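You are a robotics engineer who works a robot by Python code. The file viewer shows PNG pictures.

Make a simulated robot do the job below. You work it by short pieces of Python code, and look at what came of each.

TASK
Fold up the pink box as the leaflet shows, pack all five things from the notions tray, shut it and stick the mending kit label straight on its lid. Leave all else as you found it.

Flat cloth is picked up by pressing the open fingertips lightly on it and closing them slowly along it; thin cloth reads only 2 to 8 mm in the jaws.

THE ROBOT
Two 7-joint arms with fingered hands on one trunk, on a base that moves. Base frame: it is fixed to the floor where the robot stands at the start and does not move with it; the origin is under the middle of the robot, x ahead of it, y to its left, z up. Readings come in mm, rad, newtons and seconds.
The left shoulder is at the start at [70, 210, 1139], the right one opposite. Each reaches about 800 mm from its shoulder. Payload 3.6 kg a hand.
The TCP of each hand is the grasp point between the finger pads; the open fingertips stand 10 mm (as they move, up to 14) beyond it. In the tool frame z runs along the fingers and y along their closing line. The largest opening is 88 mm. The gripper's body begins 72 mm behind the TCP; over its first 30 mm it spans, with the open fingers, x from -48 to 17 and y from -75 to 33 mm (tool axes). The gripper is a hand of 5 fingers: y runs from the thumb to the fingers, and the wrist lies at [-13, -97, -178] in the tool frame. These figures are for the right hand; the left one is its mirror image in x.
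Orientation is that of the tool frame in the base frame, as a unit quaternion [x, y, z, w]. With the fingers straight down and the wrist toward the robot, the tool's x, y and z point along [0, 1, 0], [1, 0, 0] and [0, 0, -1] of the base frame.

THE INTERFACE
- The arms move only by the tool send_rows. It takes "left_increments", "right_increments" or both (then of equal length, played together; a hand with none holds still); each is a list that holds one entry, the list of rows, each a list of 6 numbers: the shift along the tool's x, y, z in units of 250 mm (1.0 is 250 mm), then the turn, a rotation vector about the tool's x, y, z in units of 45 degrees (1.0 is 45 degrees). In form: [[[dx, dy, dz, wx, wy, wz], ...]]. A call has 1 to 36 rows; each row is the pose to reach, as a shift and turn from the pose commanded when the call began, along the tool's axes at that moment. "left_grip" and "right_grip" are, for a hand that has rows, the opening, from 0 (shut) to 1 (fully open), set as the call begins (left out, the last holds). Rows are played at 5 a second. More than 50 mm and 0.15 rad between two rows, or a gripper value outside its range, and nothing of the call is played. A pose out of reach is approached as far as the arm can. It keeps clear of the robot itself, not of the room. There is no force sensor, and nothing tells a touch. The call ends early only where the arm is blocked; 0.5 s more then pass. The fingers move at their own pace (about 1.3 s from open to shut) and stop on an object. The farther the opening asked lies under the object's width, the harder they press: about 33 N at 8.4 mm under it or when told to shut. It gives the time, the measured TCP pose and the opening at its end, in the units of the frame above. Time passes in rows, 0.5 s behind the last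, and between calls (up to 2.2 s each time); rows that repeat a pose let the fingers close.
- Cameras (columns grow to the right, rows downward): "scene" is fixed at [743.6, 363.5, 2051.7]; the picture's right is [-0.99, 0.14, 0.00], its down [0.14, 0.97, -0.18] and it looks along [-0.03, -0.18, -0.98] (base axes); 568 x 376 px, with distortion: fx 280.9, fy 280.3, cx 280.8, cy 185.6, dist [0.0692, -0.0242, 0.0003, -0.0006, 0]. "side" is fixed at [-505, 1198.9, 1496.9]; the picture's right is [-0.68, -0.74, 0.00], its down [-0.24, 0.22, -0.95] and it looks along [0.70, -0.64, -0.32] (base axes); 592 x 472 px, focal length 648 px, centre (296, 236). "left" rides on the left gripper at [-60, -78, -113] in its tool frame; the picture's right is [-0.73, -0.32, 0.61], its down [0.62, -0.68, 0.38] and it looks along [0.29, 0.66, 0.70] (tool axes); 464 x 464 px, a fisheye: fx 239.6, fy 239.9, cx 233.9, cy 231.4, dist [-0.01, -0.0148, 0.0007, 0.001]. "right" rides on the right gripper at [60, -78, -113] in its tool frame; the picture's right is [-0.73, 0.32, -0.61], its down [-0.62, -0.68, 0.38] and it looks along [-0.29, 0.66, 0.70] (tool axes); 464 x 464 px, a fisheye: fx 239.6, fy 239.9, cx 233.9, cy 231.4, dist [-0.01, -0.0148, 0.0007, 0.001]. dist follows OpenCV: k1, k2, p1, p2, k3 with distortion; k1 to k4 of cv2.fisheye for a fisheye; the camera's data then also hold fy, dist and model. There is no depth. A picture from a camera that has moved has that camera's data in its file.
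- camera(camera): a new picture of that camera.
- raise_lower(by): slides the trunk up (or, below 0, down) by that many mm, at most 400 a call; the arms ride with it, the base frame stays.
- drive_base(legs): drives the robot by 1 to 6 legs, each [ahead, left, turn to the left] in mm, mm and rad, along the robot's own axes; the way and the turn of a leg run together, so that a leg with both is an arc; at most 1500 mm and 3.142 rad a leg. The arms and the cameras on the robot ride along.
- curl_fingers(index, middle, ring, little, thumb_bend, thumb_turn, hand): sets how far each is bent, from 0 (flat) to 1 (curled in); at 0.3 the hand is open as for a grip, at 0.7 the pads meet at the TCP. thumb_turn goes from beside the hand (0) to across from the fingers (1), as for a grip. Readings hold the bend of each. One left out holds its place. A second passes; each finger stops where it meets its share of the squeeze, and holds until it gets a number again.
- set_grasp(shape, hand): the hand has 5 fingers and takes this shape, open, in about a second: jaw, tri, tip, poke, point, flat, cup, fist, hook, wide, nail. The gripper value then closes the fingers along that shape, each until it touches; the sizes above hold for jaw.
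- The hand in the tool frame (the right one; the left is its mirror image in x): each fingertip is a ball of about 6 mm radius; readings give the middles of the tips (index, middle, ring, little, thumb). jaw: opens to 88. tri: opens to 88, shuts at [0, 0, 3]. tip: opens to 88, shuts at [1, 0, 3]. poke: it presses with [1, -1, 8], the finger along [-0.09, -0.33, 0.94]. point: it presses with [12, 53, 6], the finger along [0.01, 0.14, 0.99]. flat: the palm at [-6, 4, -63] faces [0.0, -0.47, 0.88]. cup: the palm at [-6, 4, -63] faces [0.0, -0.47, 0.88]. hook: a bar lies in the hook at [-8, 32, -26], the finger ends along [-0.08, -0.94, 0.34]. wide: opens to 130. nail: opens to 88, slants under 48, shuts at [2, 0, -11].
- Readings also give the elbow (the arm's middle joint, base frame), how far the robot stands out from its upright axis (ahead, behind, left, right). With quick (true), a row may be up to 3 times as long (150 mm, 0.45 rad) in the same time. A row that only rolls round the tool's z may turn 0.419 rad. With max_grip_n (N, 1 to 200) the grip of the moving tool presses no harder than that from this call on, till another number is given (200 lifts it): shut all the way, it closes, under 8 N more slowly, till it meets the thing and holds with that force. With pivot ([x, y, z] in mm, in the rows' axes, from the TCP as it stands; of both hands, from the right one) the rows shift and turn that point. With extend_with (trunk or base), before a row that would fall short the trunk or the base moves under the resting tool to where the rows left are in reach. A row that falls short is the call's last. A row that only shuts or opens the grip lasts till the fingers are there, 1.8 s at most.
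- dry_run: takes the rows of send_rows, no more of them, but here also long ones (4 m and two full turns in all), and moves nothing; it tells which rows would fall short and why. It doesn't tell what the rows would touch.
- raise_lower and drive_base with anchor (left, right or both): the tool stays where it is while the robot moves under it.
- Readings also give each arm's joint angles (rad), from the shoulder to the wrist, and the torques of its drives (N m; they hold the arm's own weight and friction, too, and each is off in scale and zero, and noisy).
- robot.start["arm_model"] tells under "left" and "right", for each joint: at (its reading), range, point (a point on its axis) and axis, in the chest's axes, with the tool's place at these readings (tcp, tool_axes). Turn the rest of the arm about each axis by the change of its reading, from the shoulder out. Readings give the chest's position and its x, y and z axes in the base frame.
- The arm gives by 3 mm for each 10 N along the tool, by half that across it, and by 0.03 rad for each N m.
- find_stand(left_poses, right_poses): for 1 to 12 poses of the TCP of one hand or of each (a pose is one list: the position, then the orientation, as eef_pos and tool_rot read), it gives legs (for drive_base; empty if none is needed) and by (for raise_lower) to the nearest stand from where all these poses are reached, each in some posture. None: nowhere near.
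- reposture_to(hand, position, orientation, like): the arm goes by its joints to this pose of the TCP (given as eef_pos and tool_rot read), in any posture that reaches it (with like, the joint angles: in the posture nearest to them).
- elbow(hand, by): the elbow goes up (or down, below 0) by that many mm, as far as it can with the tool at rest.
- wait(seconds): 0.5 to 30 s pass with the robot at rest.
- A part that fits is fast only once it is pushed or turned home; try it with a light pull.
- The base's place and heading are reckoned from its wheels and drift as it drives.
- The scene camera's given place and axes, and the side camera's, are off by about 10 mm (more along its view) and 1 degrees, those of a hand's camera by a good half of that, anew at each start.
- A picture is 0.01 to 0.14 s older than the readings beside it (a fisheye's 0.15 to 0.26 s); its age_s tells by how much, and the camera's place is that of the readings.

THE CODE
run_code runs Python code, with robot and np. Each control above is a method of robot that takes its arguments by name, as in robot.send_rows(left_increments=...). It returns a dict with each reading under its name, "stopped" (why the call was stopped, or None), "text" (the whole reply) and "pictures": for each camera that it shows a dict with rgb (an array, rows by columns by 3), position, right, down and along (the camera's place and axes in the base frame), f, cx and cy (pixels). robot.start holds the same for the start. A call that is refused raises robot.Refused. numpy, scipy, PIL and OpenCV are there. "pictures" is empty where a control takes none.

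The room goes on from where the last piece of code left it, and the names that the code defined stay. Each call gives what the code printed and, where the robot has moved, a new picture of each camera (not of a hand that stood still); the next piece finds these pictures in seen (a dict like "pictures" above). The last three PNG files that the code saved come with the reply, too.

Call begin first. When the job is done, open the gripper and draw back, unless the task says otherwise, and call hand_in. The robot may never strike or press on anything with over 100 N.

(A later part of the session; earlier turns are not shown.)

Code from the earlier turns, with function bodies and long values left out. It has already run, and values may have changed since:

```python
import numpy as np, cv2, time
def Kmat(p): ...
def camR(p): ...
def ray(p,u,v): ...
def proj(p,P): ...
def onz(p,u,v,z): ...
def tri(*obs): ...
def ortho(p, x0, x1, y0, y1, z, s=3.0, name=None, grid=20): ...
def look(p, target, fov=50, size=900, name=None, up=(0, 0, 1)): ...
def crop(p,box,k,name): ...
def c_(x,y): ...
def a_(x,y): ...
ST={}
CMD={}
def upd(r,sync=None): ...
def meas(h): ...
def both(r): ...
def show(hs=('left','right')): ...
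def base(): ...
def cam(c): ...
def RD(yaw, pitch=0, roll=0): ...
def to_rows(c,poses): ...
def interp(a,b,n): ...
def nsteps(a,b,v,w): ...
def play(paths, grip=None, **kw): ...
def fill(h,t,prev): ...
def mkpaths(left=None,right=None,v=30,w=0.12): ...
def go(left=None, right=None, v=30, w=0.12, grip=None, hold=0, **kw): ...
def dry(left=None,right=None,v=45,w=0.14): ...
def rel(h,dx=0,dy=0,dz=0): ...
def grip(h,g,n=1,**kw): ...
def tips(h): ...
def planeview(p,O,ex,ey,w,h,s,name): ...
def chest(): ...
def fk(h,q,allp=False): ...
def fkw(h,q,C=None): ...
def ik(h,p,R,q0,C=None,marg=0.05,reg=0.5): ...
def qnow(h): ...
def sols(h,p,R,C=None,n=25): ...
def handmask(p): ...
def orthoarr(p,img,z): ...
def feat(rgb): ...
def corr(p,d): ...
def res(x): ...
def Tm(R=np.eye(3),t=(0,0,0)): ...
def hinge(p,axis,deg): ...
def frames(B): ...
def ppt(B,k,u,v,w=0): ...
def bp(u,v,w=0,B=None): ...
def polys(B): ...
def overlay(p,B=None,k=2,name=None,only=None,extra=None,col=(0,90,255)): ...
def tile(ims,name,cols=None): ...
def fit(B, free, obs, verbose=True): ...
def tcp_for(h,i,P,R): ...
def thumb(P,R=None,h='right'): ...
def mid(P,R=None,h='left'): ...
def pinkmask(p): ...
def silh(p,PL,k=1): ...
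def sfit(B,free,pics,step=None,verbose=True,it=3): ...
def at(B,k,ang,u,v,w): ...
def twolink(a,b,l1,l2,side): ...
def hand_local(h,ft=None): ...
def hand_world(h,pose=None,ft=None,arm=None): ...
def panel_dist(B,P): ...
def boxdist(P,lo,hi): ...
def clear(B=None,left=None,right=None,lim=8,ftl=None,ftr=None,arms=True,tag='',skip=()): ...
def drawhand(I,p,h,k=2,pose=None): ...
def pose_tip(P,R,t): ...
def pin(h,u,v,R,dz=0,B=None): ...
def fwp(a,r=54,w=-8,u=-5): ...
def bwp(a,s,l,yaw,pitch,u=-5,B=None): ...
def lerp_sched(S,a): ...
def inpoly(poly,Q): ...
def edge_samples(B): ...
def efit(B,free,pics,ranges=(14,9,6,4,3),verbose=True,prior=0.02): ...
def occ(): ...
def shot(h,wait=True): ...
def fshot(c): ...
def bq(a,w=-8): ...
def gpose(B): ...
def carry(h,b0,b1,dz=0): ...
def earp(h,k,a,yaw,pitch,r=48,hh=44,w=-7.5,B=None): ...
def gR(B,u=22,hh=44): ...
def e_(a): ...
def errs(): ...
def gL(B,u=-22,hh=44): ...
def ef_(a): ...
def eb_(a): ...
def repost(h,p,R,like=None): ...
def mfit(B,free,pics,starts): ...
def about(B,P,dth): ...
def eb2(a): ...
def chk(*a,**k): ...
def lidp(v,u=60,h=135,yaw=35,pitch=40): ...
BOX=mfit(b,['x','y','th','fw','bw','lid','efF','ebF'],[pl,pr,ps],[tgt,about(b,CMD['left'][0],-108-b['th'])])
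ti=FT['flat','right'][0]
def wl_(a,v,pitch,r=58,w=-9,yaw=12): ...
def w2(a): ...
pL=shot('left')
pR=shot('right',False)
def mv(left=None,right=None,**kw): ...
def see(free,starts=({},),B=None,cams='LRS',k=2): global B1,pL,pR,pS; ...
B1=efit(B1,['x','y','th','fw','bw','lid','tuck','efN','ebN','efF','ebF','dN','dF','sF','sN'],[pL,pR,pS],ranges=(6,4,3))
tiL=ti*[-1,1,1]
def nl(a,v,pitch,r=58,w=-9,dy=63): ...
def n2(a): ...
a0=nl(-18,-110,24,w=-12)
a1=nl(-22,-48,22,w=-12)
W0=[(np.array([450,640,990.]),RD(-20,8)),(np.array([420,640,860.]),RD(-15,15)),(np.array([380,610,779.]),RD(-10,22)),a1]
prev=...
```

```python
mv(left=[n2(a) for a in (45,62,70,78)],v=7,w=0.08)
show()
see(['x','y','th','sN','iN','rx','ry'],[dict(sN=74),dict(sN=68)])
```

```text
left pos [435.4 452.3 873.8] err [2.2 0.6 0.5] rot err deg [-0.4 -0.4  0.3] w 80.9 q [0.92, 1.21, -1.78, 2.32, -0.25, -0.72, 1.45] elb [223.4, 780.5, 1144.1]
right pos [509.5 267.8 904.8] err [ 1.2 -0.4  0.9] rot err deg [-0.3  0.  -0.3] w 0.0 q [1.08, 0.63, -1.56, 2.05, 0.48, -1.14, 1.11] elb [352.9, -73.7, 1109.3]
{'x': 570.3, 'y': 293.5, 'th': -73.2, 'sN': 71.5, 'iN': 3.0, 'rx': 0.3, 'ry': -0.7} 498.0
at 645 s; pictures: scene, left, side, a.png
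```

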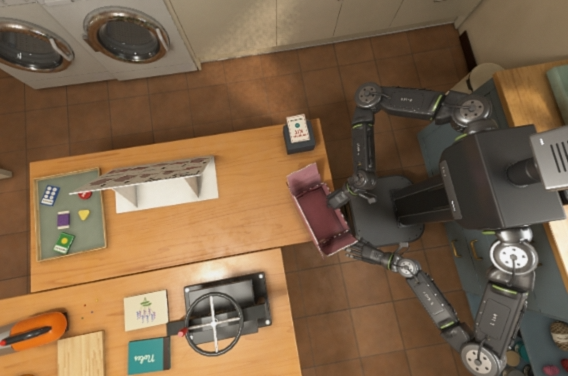

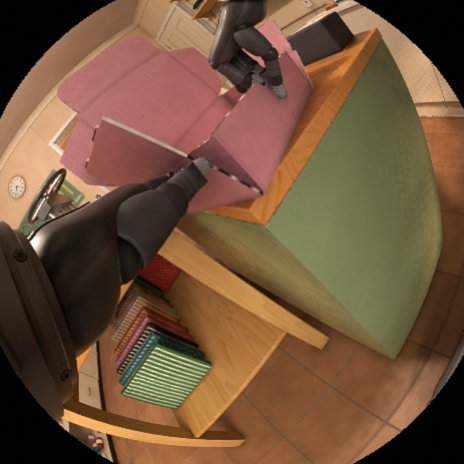

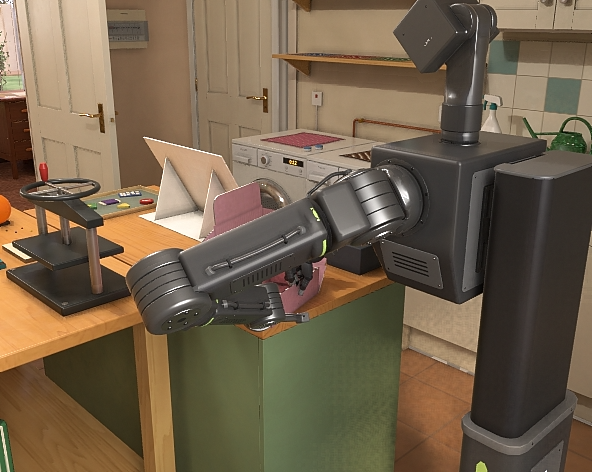

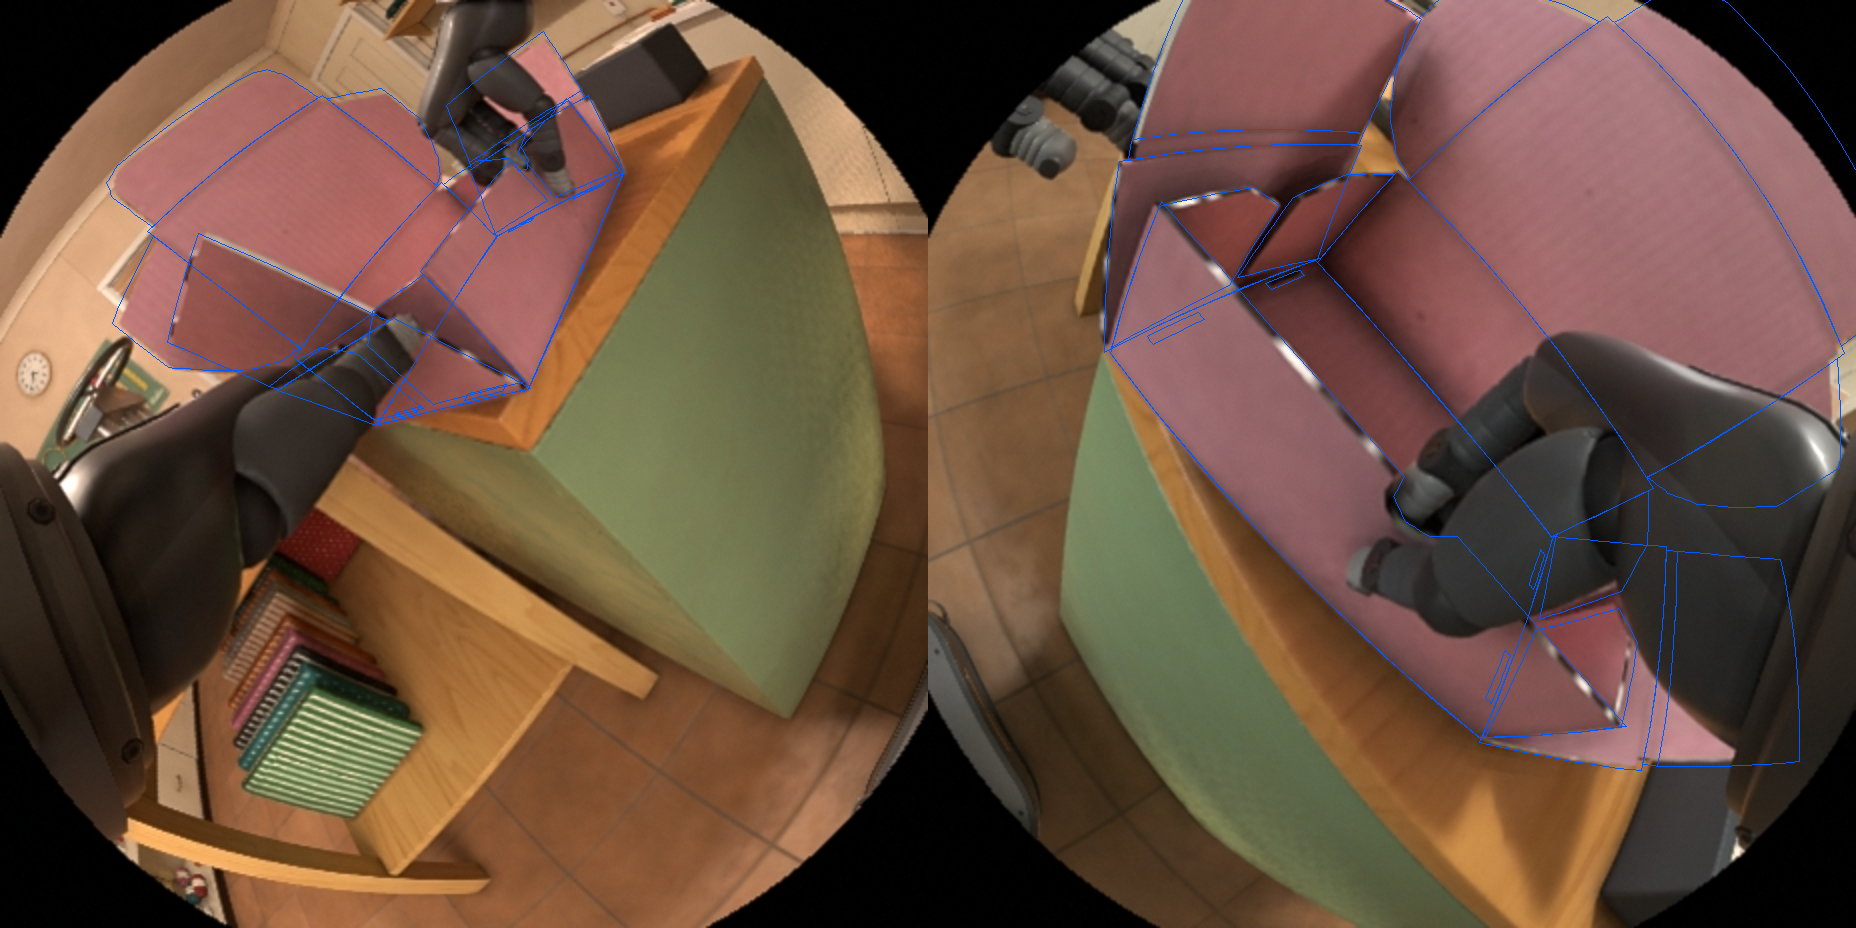

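```python
BOX.update({k:B1[k] for k in ('x','y','th')})
mv(right=[rel('right',dz=-1.5)],v=3)
mv(left=[n2(a) for a in (80,86,93,97)],v=6,w=0.08)
show()
see(['x','y','th','sN','iN','rx','ry'],[dict(sN=88),dict(sN=82)])
```

```text
left pos [468.9 458.6 884.1] err [0.8 2.5 0.3] rot err deg [-0.7 -0.2  0.2] w 80.5 q [1.36, 1.17, -2.06, 2.13, 0.32, -0.29, 0.92] elb [254.4, 773.9, 1191.6]
right pos [509.3 268.1 904.4] err [ 1.  -0.1  2. ] rot err deg [-0.3 -0.2 -0.2] w 0.0 q [1.08, 0.63, -1.56, 2.05, 0.47, -1.14, 1.11] elb [355.6, -75.0, 1105.9]
{'x': 571.3, 'y': 292.4, 'th': -74.0, 'sN': 90.7, 'iN': 1.4, 'rx': 0.3, 'ry': -0.9} 518.0
at 649 s; pictures: scene, left, side, a.png
```

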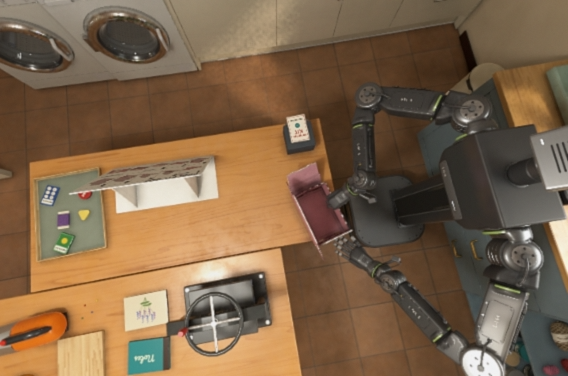

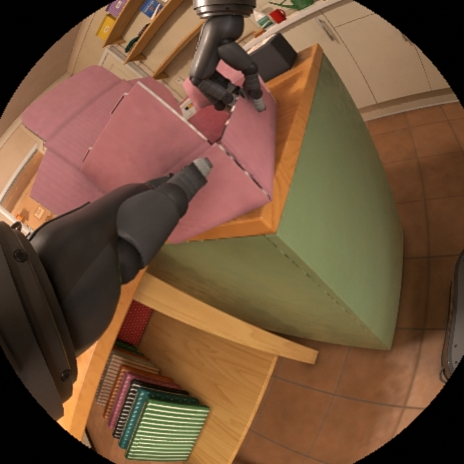

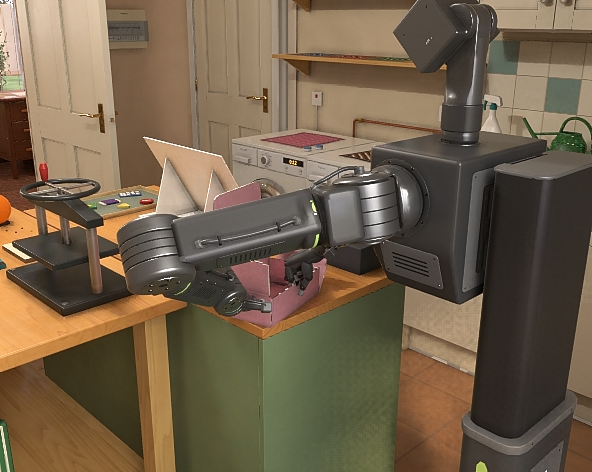

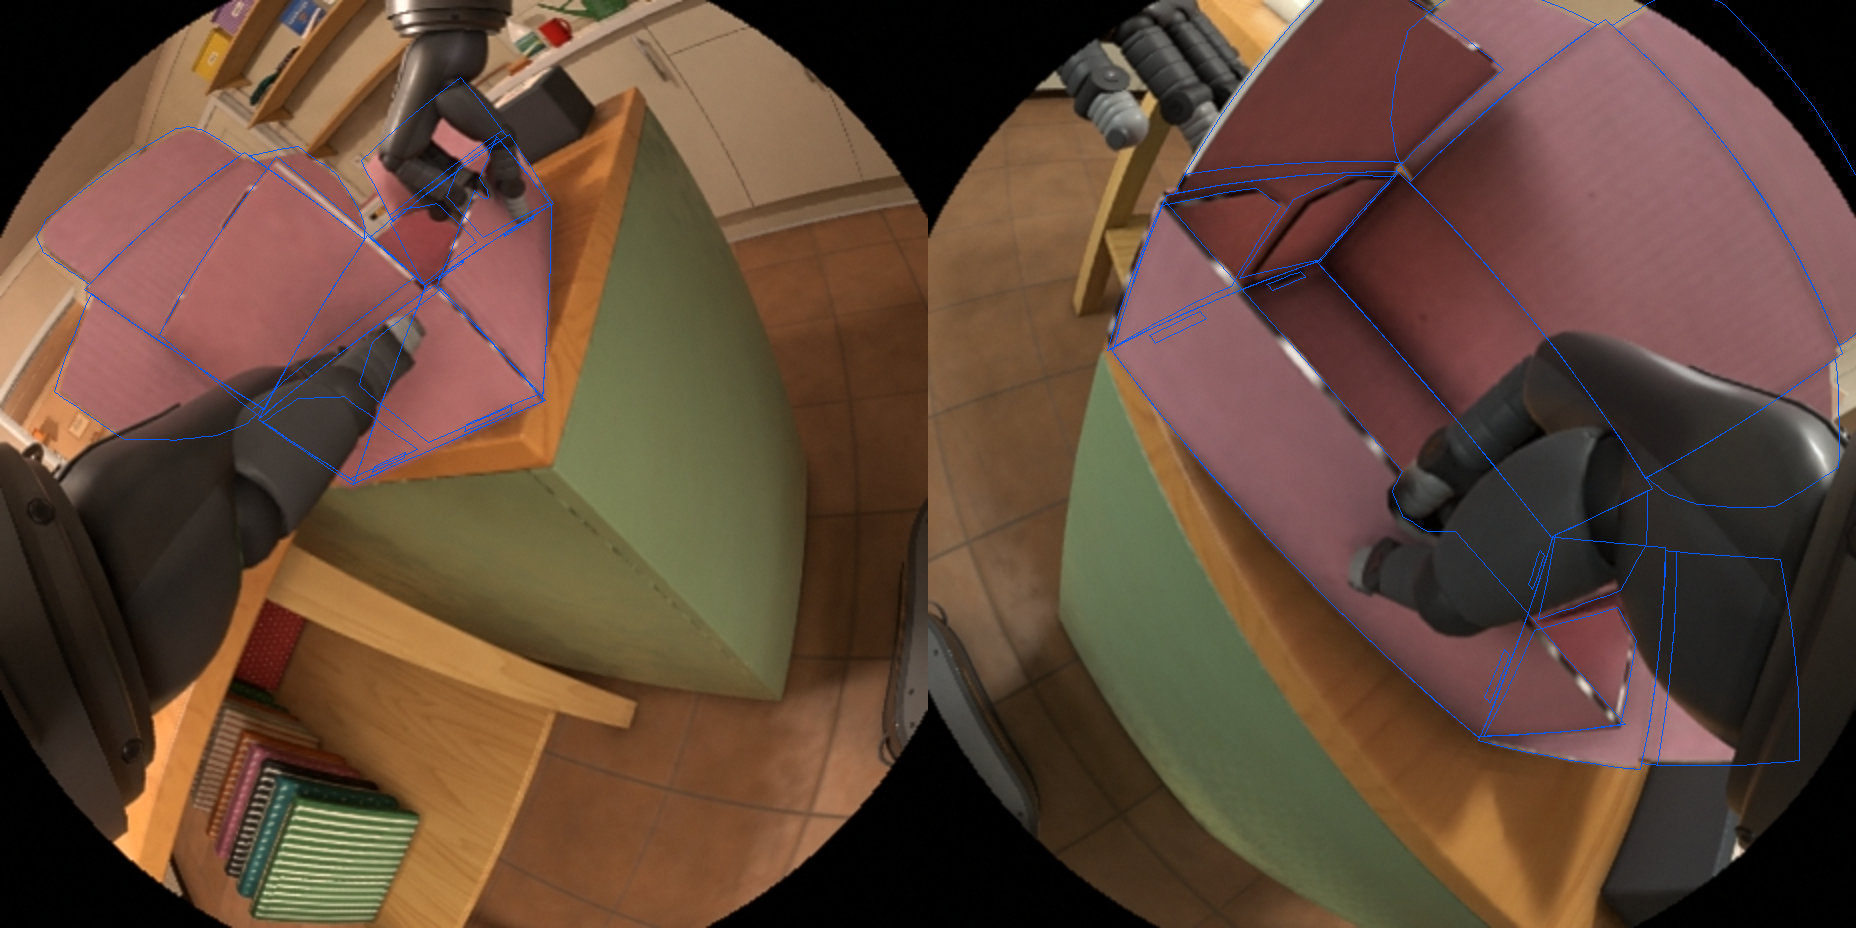

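```python
BOX.update({k:B1[k] for k in ('x','y','th')})
def Bphi(phi,e='N',s=90): return dict(BOX,**{'s'+e:s,'p'+e:phi/2,'i'+e:phi/2})
def fl(phi,r=50,v=-28,w=-7.6):
    pitch=np.interp(phi,[0,60,90,130],[12,10,-2,-22]); dy=np.interp(phi,[0,60],[25,15])
    return pose_tip(ppt(Bphi(phi),'iN',-(183.2+r),v,w),RD(BOX['th']+dy,pitch),tiL)
print(CMD['left'][0],fl(0,-21)[0])
for ph in (0,20,40,60,75,90,105,120,130): clear(Bphi(ph),left=fl(ph),skip=('fw',),tag=f'{ph} {fl(ph)[0].round(0)}')
d=dry(left=[fl(0,-10,w=-10),fl(0,50,w=-10)]+[fl(ph) for ph in (0,20,40,60,75,90,105,120,130)])
```

```text
[468.1 456.1 883.8] [471.2 457.  882.7]
0 [471. 457. 954.] hands 100 (ixT/ix0) L-iN:mdT=1,ixT=1,ix3=7
20 [480. 442. 954.] hands 82 (ixT/ix0) L-iN:mdT=-2,ixT=1
40 [488. 427. 948.] hands 65 (ixT/ix0) L-iN:mdT=-4,ixT=1
60 [496. 416. 937.] hands 52 (ixT/ix0) L-iN:mdT=-5,ixT=0,rgT=4
75 [497. 411. 933.] hands 45 (ixT/ix1) L-iN:mdT=-6,ixT=0,rgT=2
90 [497. 409. 929.] hands 39 (ixT/ix1) L-iN:mdT=-6,rgT=-1,ixT=0
105 [496. 410. 926.] hands 37 (ixT/ix1) L-iN:mdT=-6,rgT=-3,ixT=0
120 [495. 412. 923.] hands 42 (ixT/ix1) L-pN:th2=7 | L-iN:mdT=-7,rgT=-5,md3=-1
130 [495. 415. 922.] hands 46 (ix3/ix1) L-pN:th2=3 | L-iN:rgT=-7,mdT=-7,ltT=-4
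every row is in reach
left fingertips at the last pose, as now bent (base frame): [[530.0, 341.0, 911.0], [548.0, 345.0, 903.0], [562.0, 358.0, 910.0], [571.0, 379.0, 926.0], [497.0, 347.0, 941.0]]
at 649 s; pictures: scene, side
```

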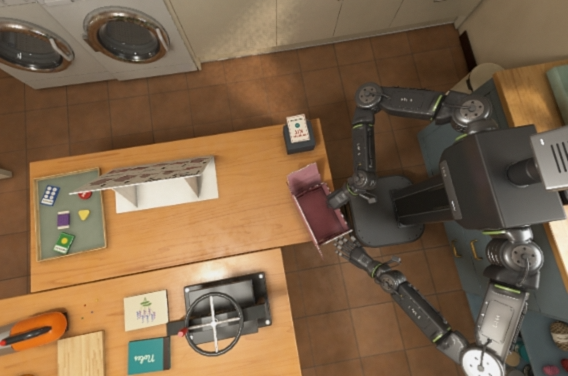

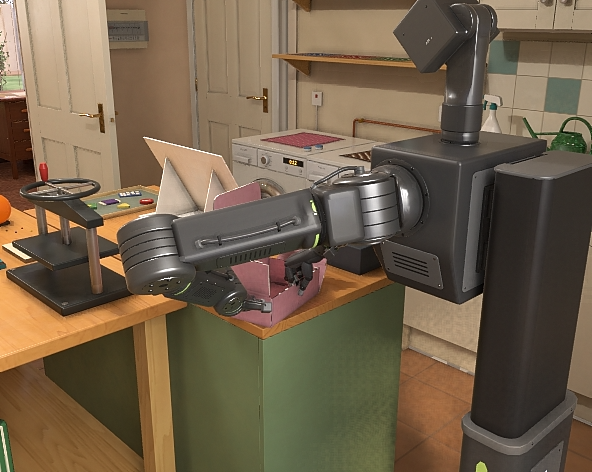

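```python
if mv(left=[fl(0,-10,w=-10),fl(0,48,w=-10)],v=10):
    mv(left=[fl(ph,48) for ph in (0,20,40,60)],v=5,w=0.06)
show()
see(['x','y','th','sN','pN','iN','fw','ry'],[dict(sN=90,pN=32,iN=32),dict(sN=90,pN=28,iN=25),dict(sN=90,pN=55,iN=10),dict(sN=90,pN=10,iN=55)])
```

```text
left pos [496.9 417.1 938. ] err [ 1.3 -0.4  2. ] rot err deg [-0.4 -0.   0.3] w 80.4 q [1.74, 0.98, -2.26, 2.09, 1.06, -0.24, 0.36] elb [306.2, 747.2, 1245.3]
right pos [508.9 268.3 903.1] err [0.6 0.1 0.7] rot err deg [-0.2 -0.1 -0.3] w 0.0 q [1.08, 0.63, -1.56, 2.05, 0.48, -1.15, 1.11] elb [354.6, -75.0, 1105.9]
{'x': 572.2, 'y': 293.4, 'th': -74.7, 'sN': 90.0, 'pN': 61.1, 'iN': -1.5, 'fw': 85.8, 'ry': -0.7} 641.0
at 655 s; pictures: scene, left, side, a.png
```

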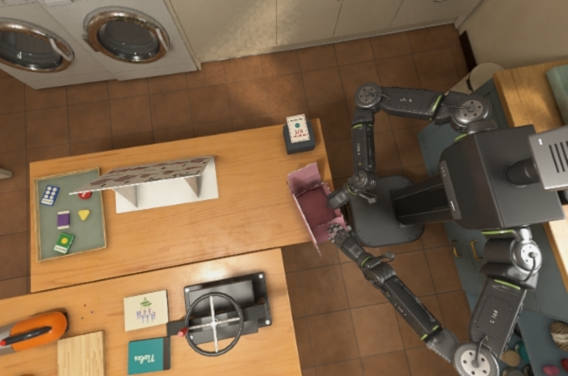

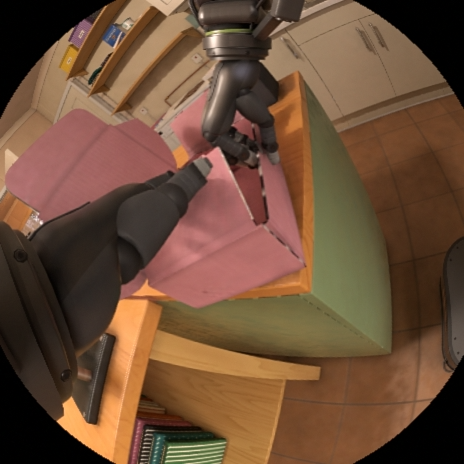

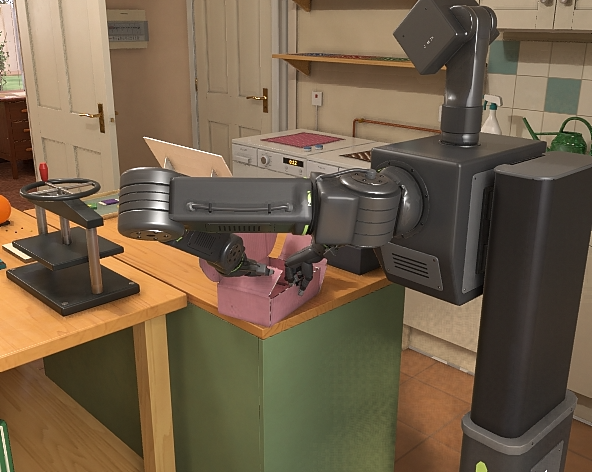

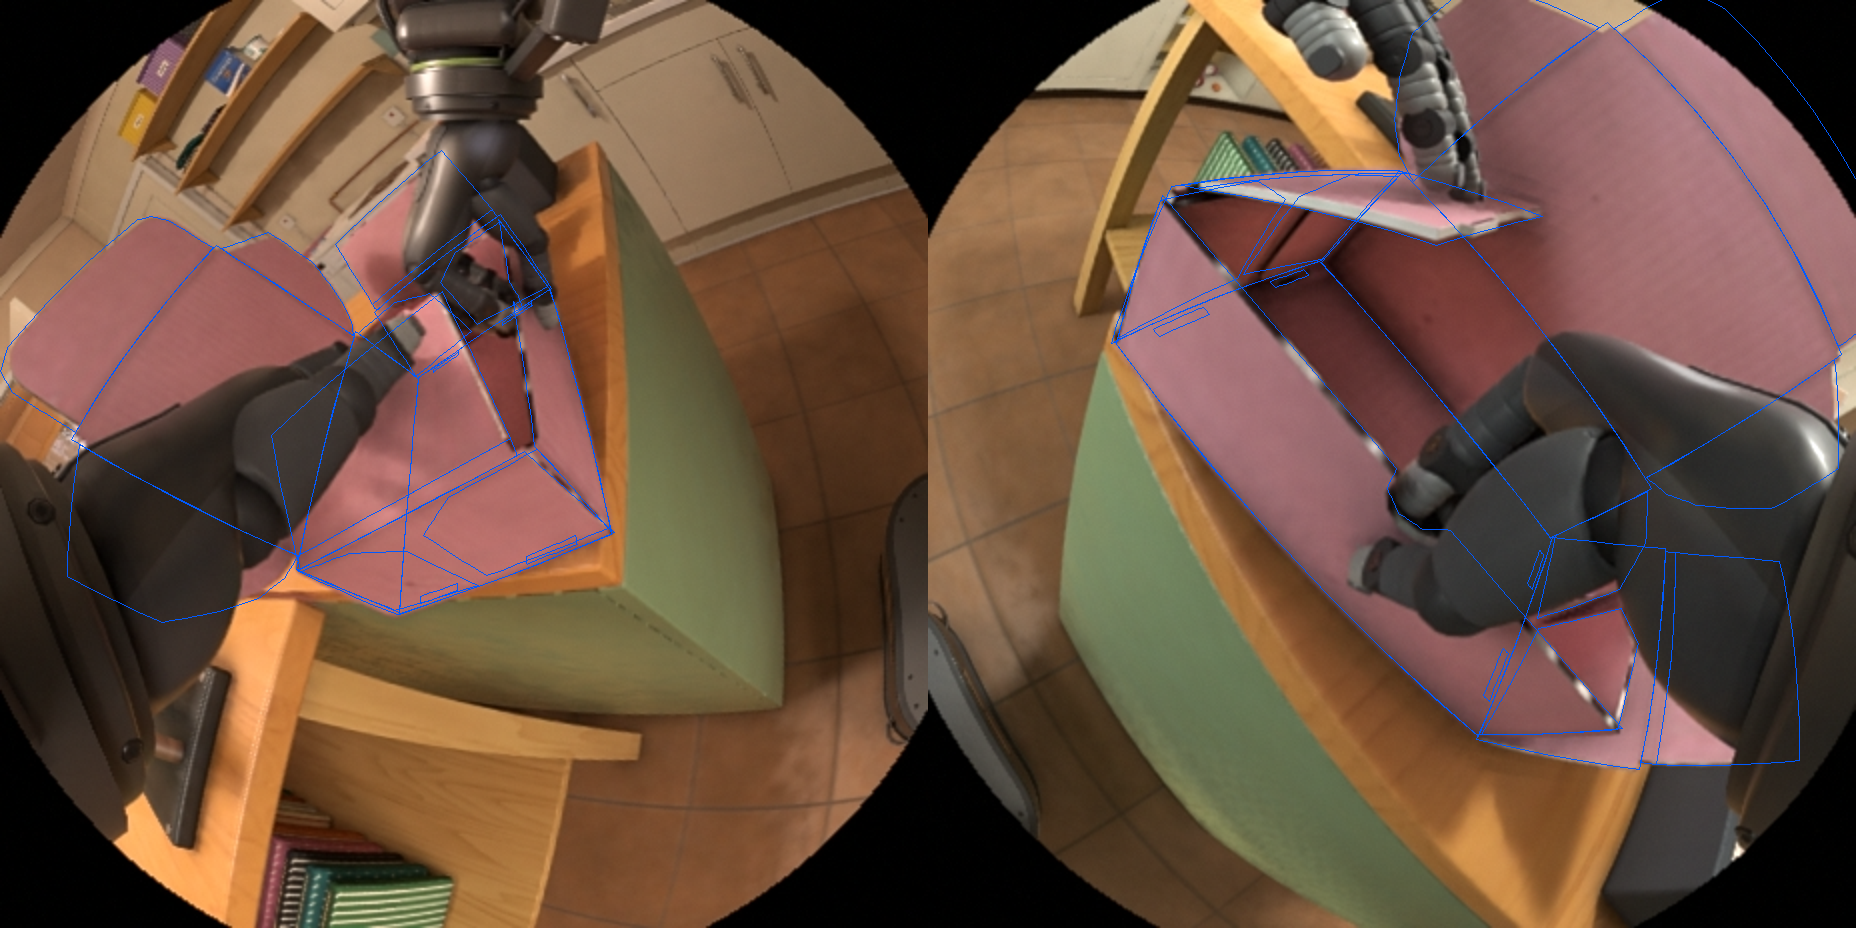

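```python
T=ppt(B1,'pN',-180,-66,0)
a=look(pL,T,22,700); b=look(pR,T,22,700)
tile([a['rgb'],b['rgb'],overlay(a,B1,1),overlay(b,B1,1)],'b.png',2)
print(ST['left_fingertips'],ST['left_bend'])
```

```text
[[-10.0, 81.5, -20.8], [8.8, 89.6, -15.5], [27.0, 81.2, -19.5], [44.9, 64.5, -30.6], [-33.8, 47.7, -39.5]] [0.0, 0.0, 0.0, 0.0, 0.7, 0.0]
at 655 s; pictures: b.png
```

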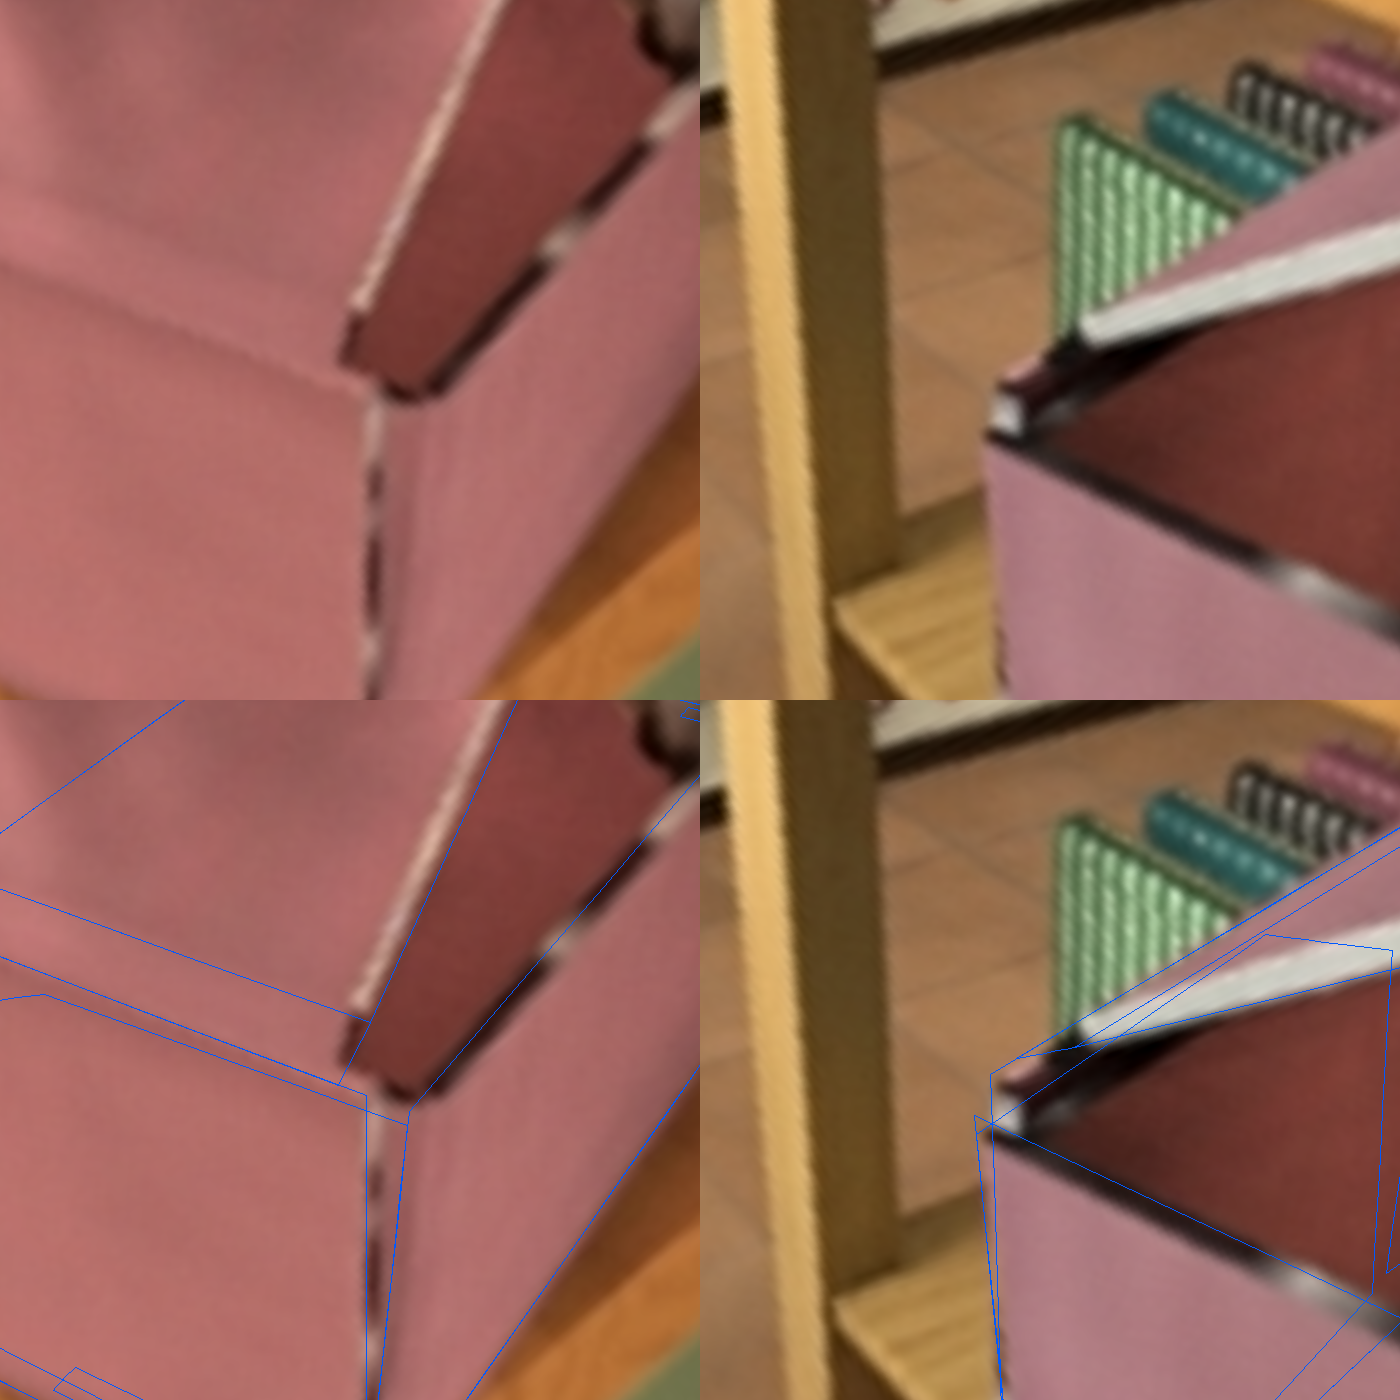

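```python
mv(left=[fl(ph,48) for ph in (75,90,100)],v=5,w=0.06)
show()
see(['x','y','th','sN','pN','iN','fw','ry','rx'],[dict(sN=90,pN=55,iN=50),dict(sN=90,pN=70,iN=30),dict(sN=88,pN=60,iN=35)])
T=ppt(B1,'pN',-180,-66,0)
a=look(pL,T,30,700); b=look(pR,T,30,700)
tile([a['rgb'],b['rgb']],'b.png',2)
```

```text
left pos [497.2 410.7 927.4] err [ 1.5 -0.3  0.5] rot err deg [-0.6 -0.4  0. ] w 80.4 q [1.72, 0.81, -2.17, 2.01, 1.29, -0.56, 0.27] elb [346.4, 712.0, 1253.8]
right pos [508.8 268.  903.1] err [ 0.5 -0.2  0.7] rot err deg [-0.3 -0.2 -0.4] w 0.0 q [1.07, 0.63, -1.56, 2.04, 0.46, -1.14, 1.12] elb [355.0, -70.1, 1110.4]
{'x': 571.6, 'y': 293.6, 'th': -74.3, 'sN': 89.0, 'pN': 107.5, 'iN': -14.3, 'fw': 84.9, 'ry': 0.3, 'rx': -0.2} 592.0
at 658 s; pictures: scene, left, side, a.png, b.png
```

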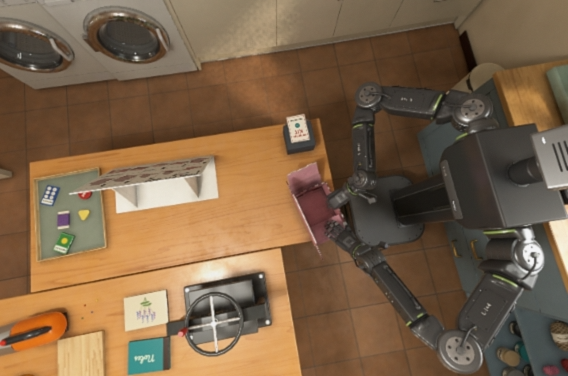

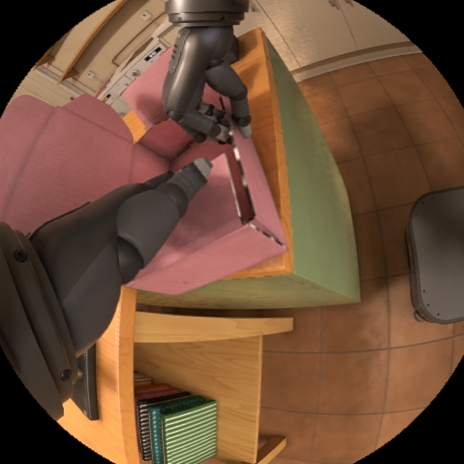

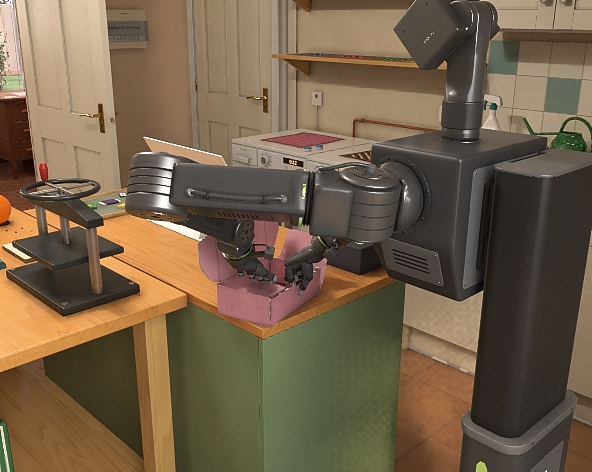

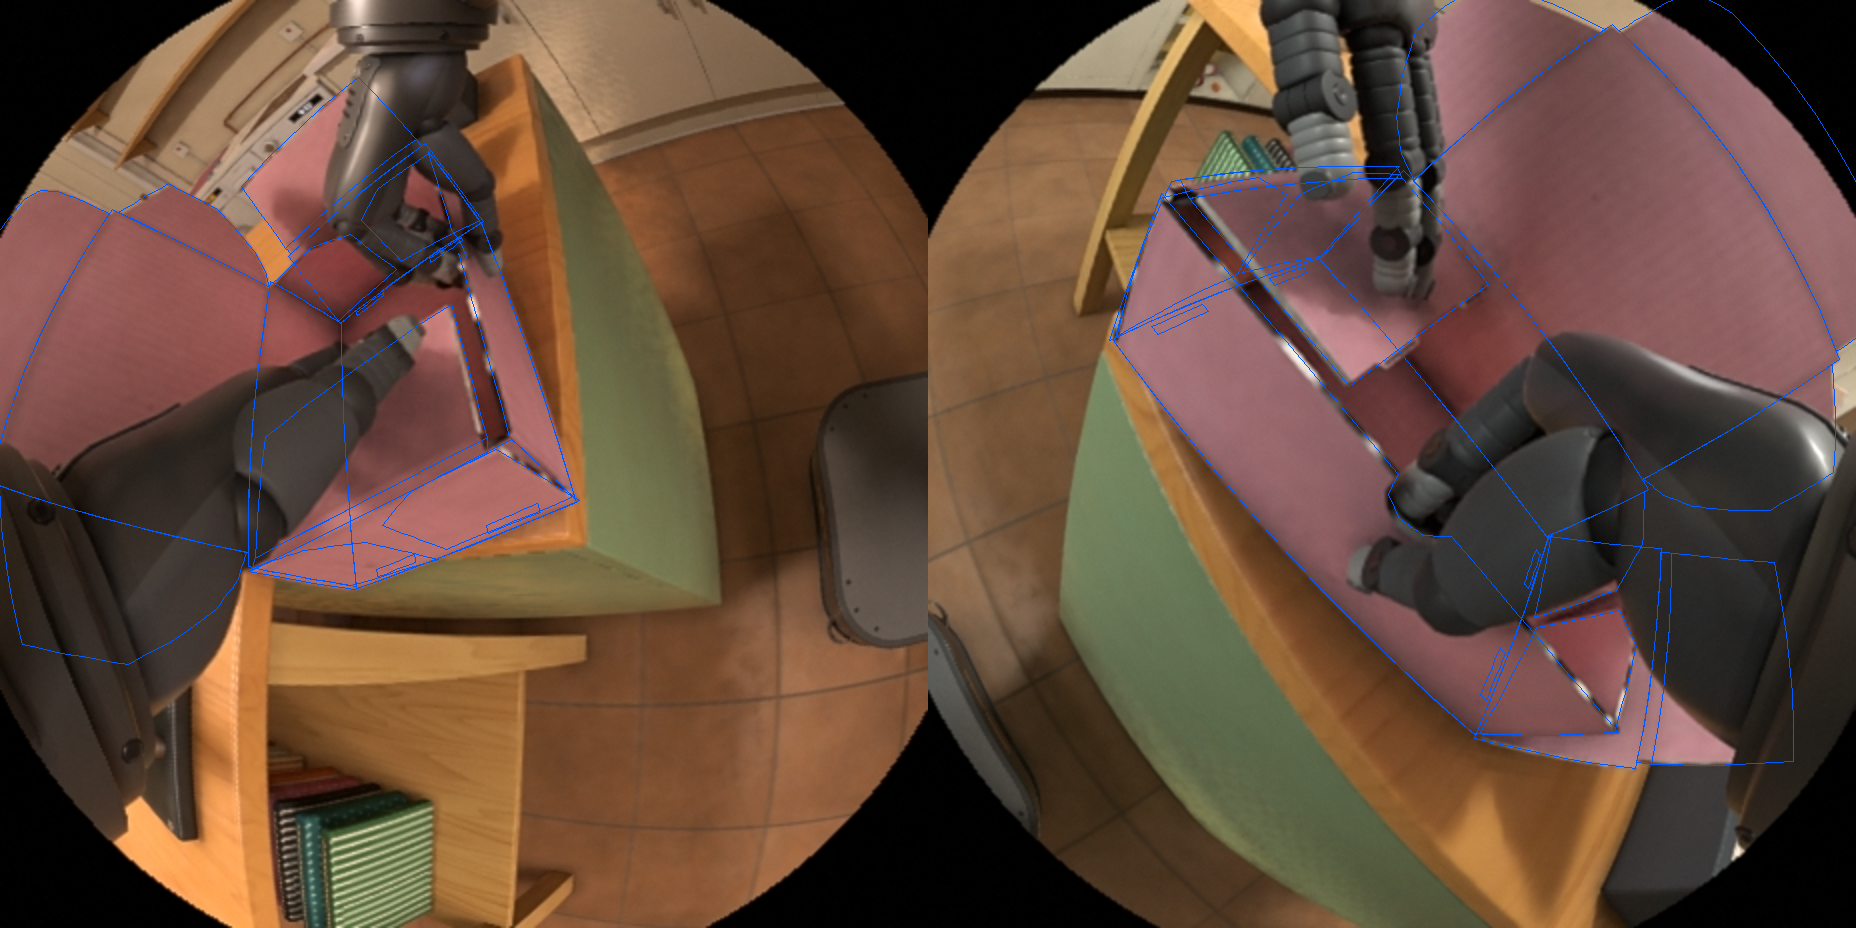

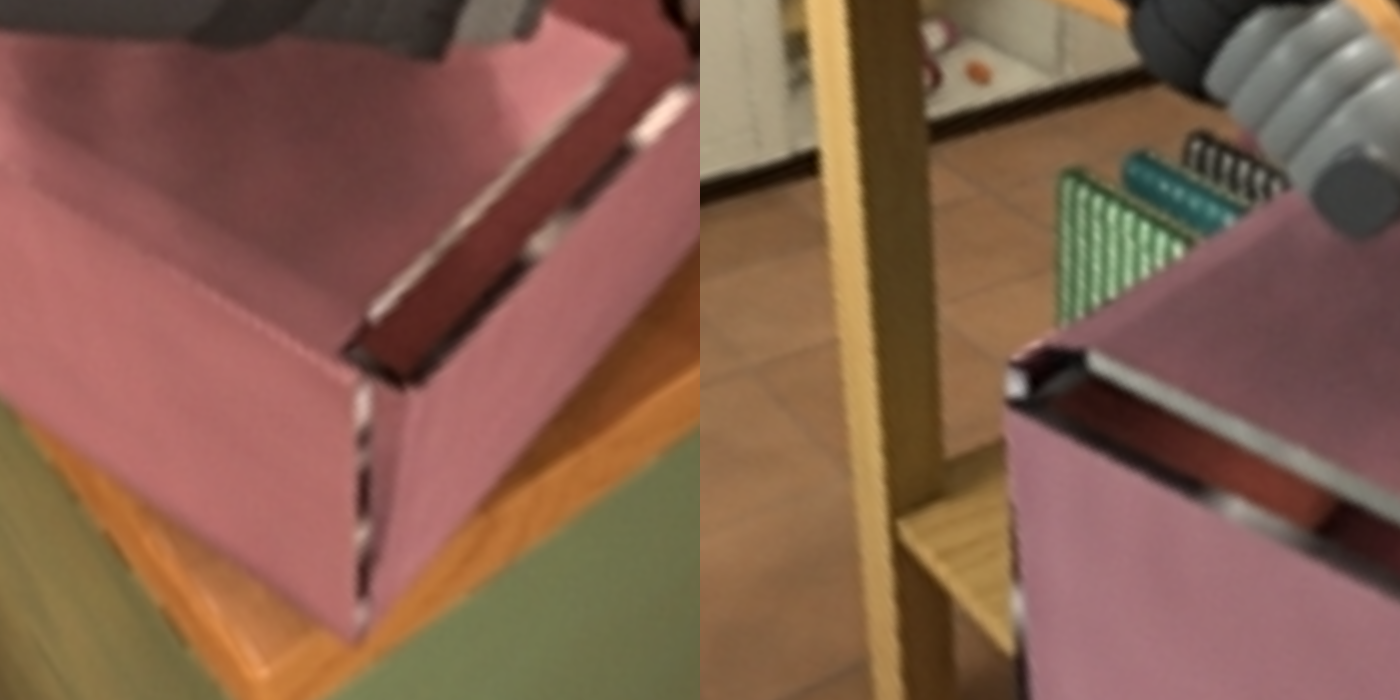

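```python
mv(left=[fl(ph,49) for ph in (110,120,130)],v=5,w=0.06)
show()
see(['x','y','th','sN','iN','fw','ry','rx'],[dict(sN=90,pN=75,iN=50),dict(sN=85,pN=75,iN=45),dict(sN=80,pN=75,iN=55)])
T=ppt(B1,'pN',-180,-66,0)
a=look(pL,T,40,700); b=look(pR,T,40,700)
tile([a['rgb'],b['rgb']],'b.png',2)
```

```text
left pos [495.6 415.1 922.5] err [ 1.2 -0.7  0.1] rot err deg [-0.6 -0.5  0. ] w 80.4 q [1.75, 0.65, -2.18, 1.9, 1.48, -0.78, 0.22] elb [375.1, 671.4, 1269.1]
right pos [508.9 268.1 903.1] err [ 0.6 -0.1  0.7] rot err deg [-0.3 -0.2 -0.4] w 0.0 q [1.07, 0.63, -1.56, 2.04, 0.46, -1.14, 1.12] elb [355.0, -70.1, 1110.4]
{'x': 571.3, 'y': 294.1, 'th': -74.7, 'sN': 91.6, 'iN': 50.0, 'fw': 86.2, 'ry': -0.7, 'rx': -0.0} 554.0
at 660 s; pictures: scene, left, side, a.png, b.png
```

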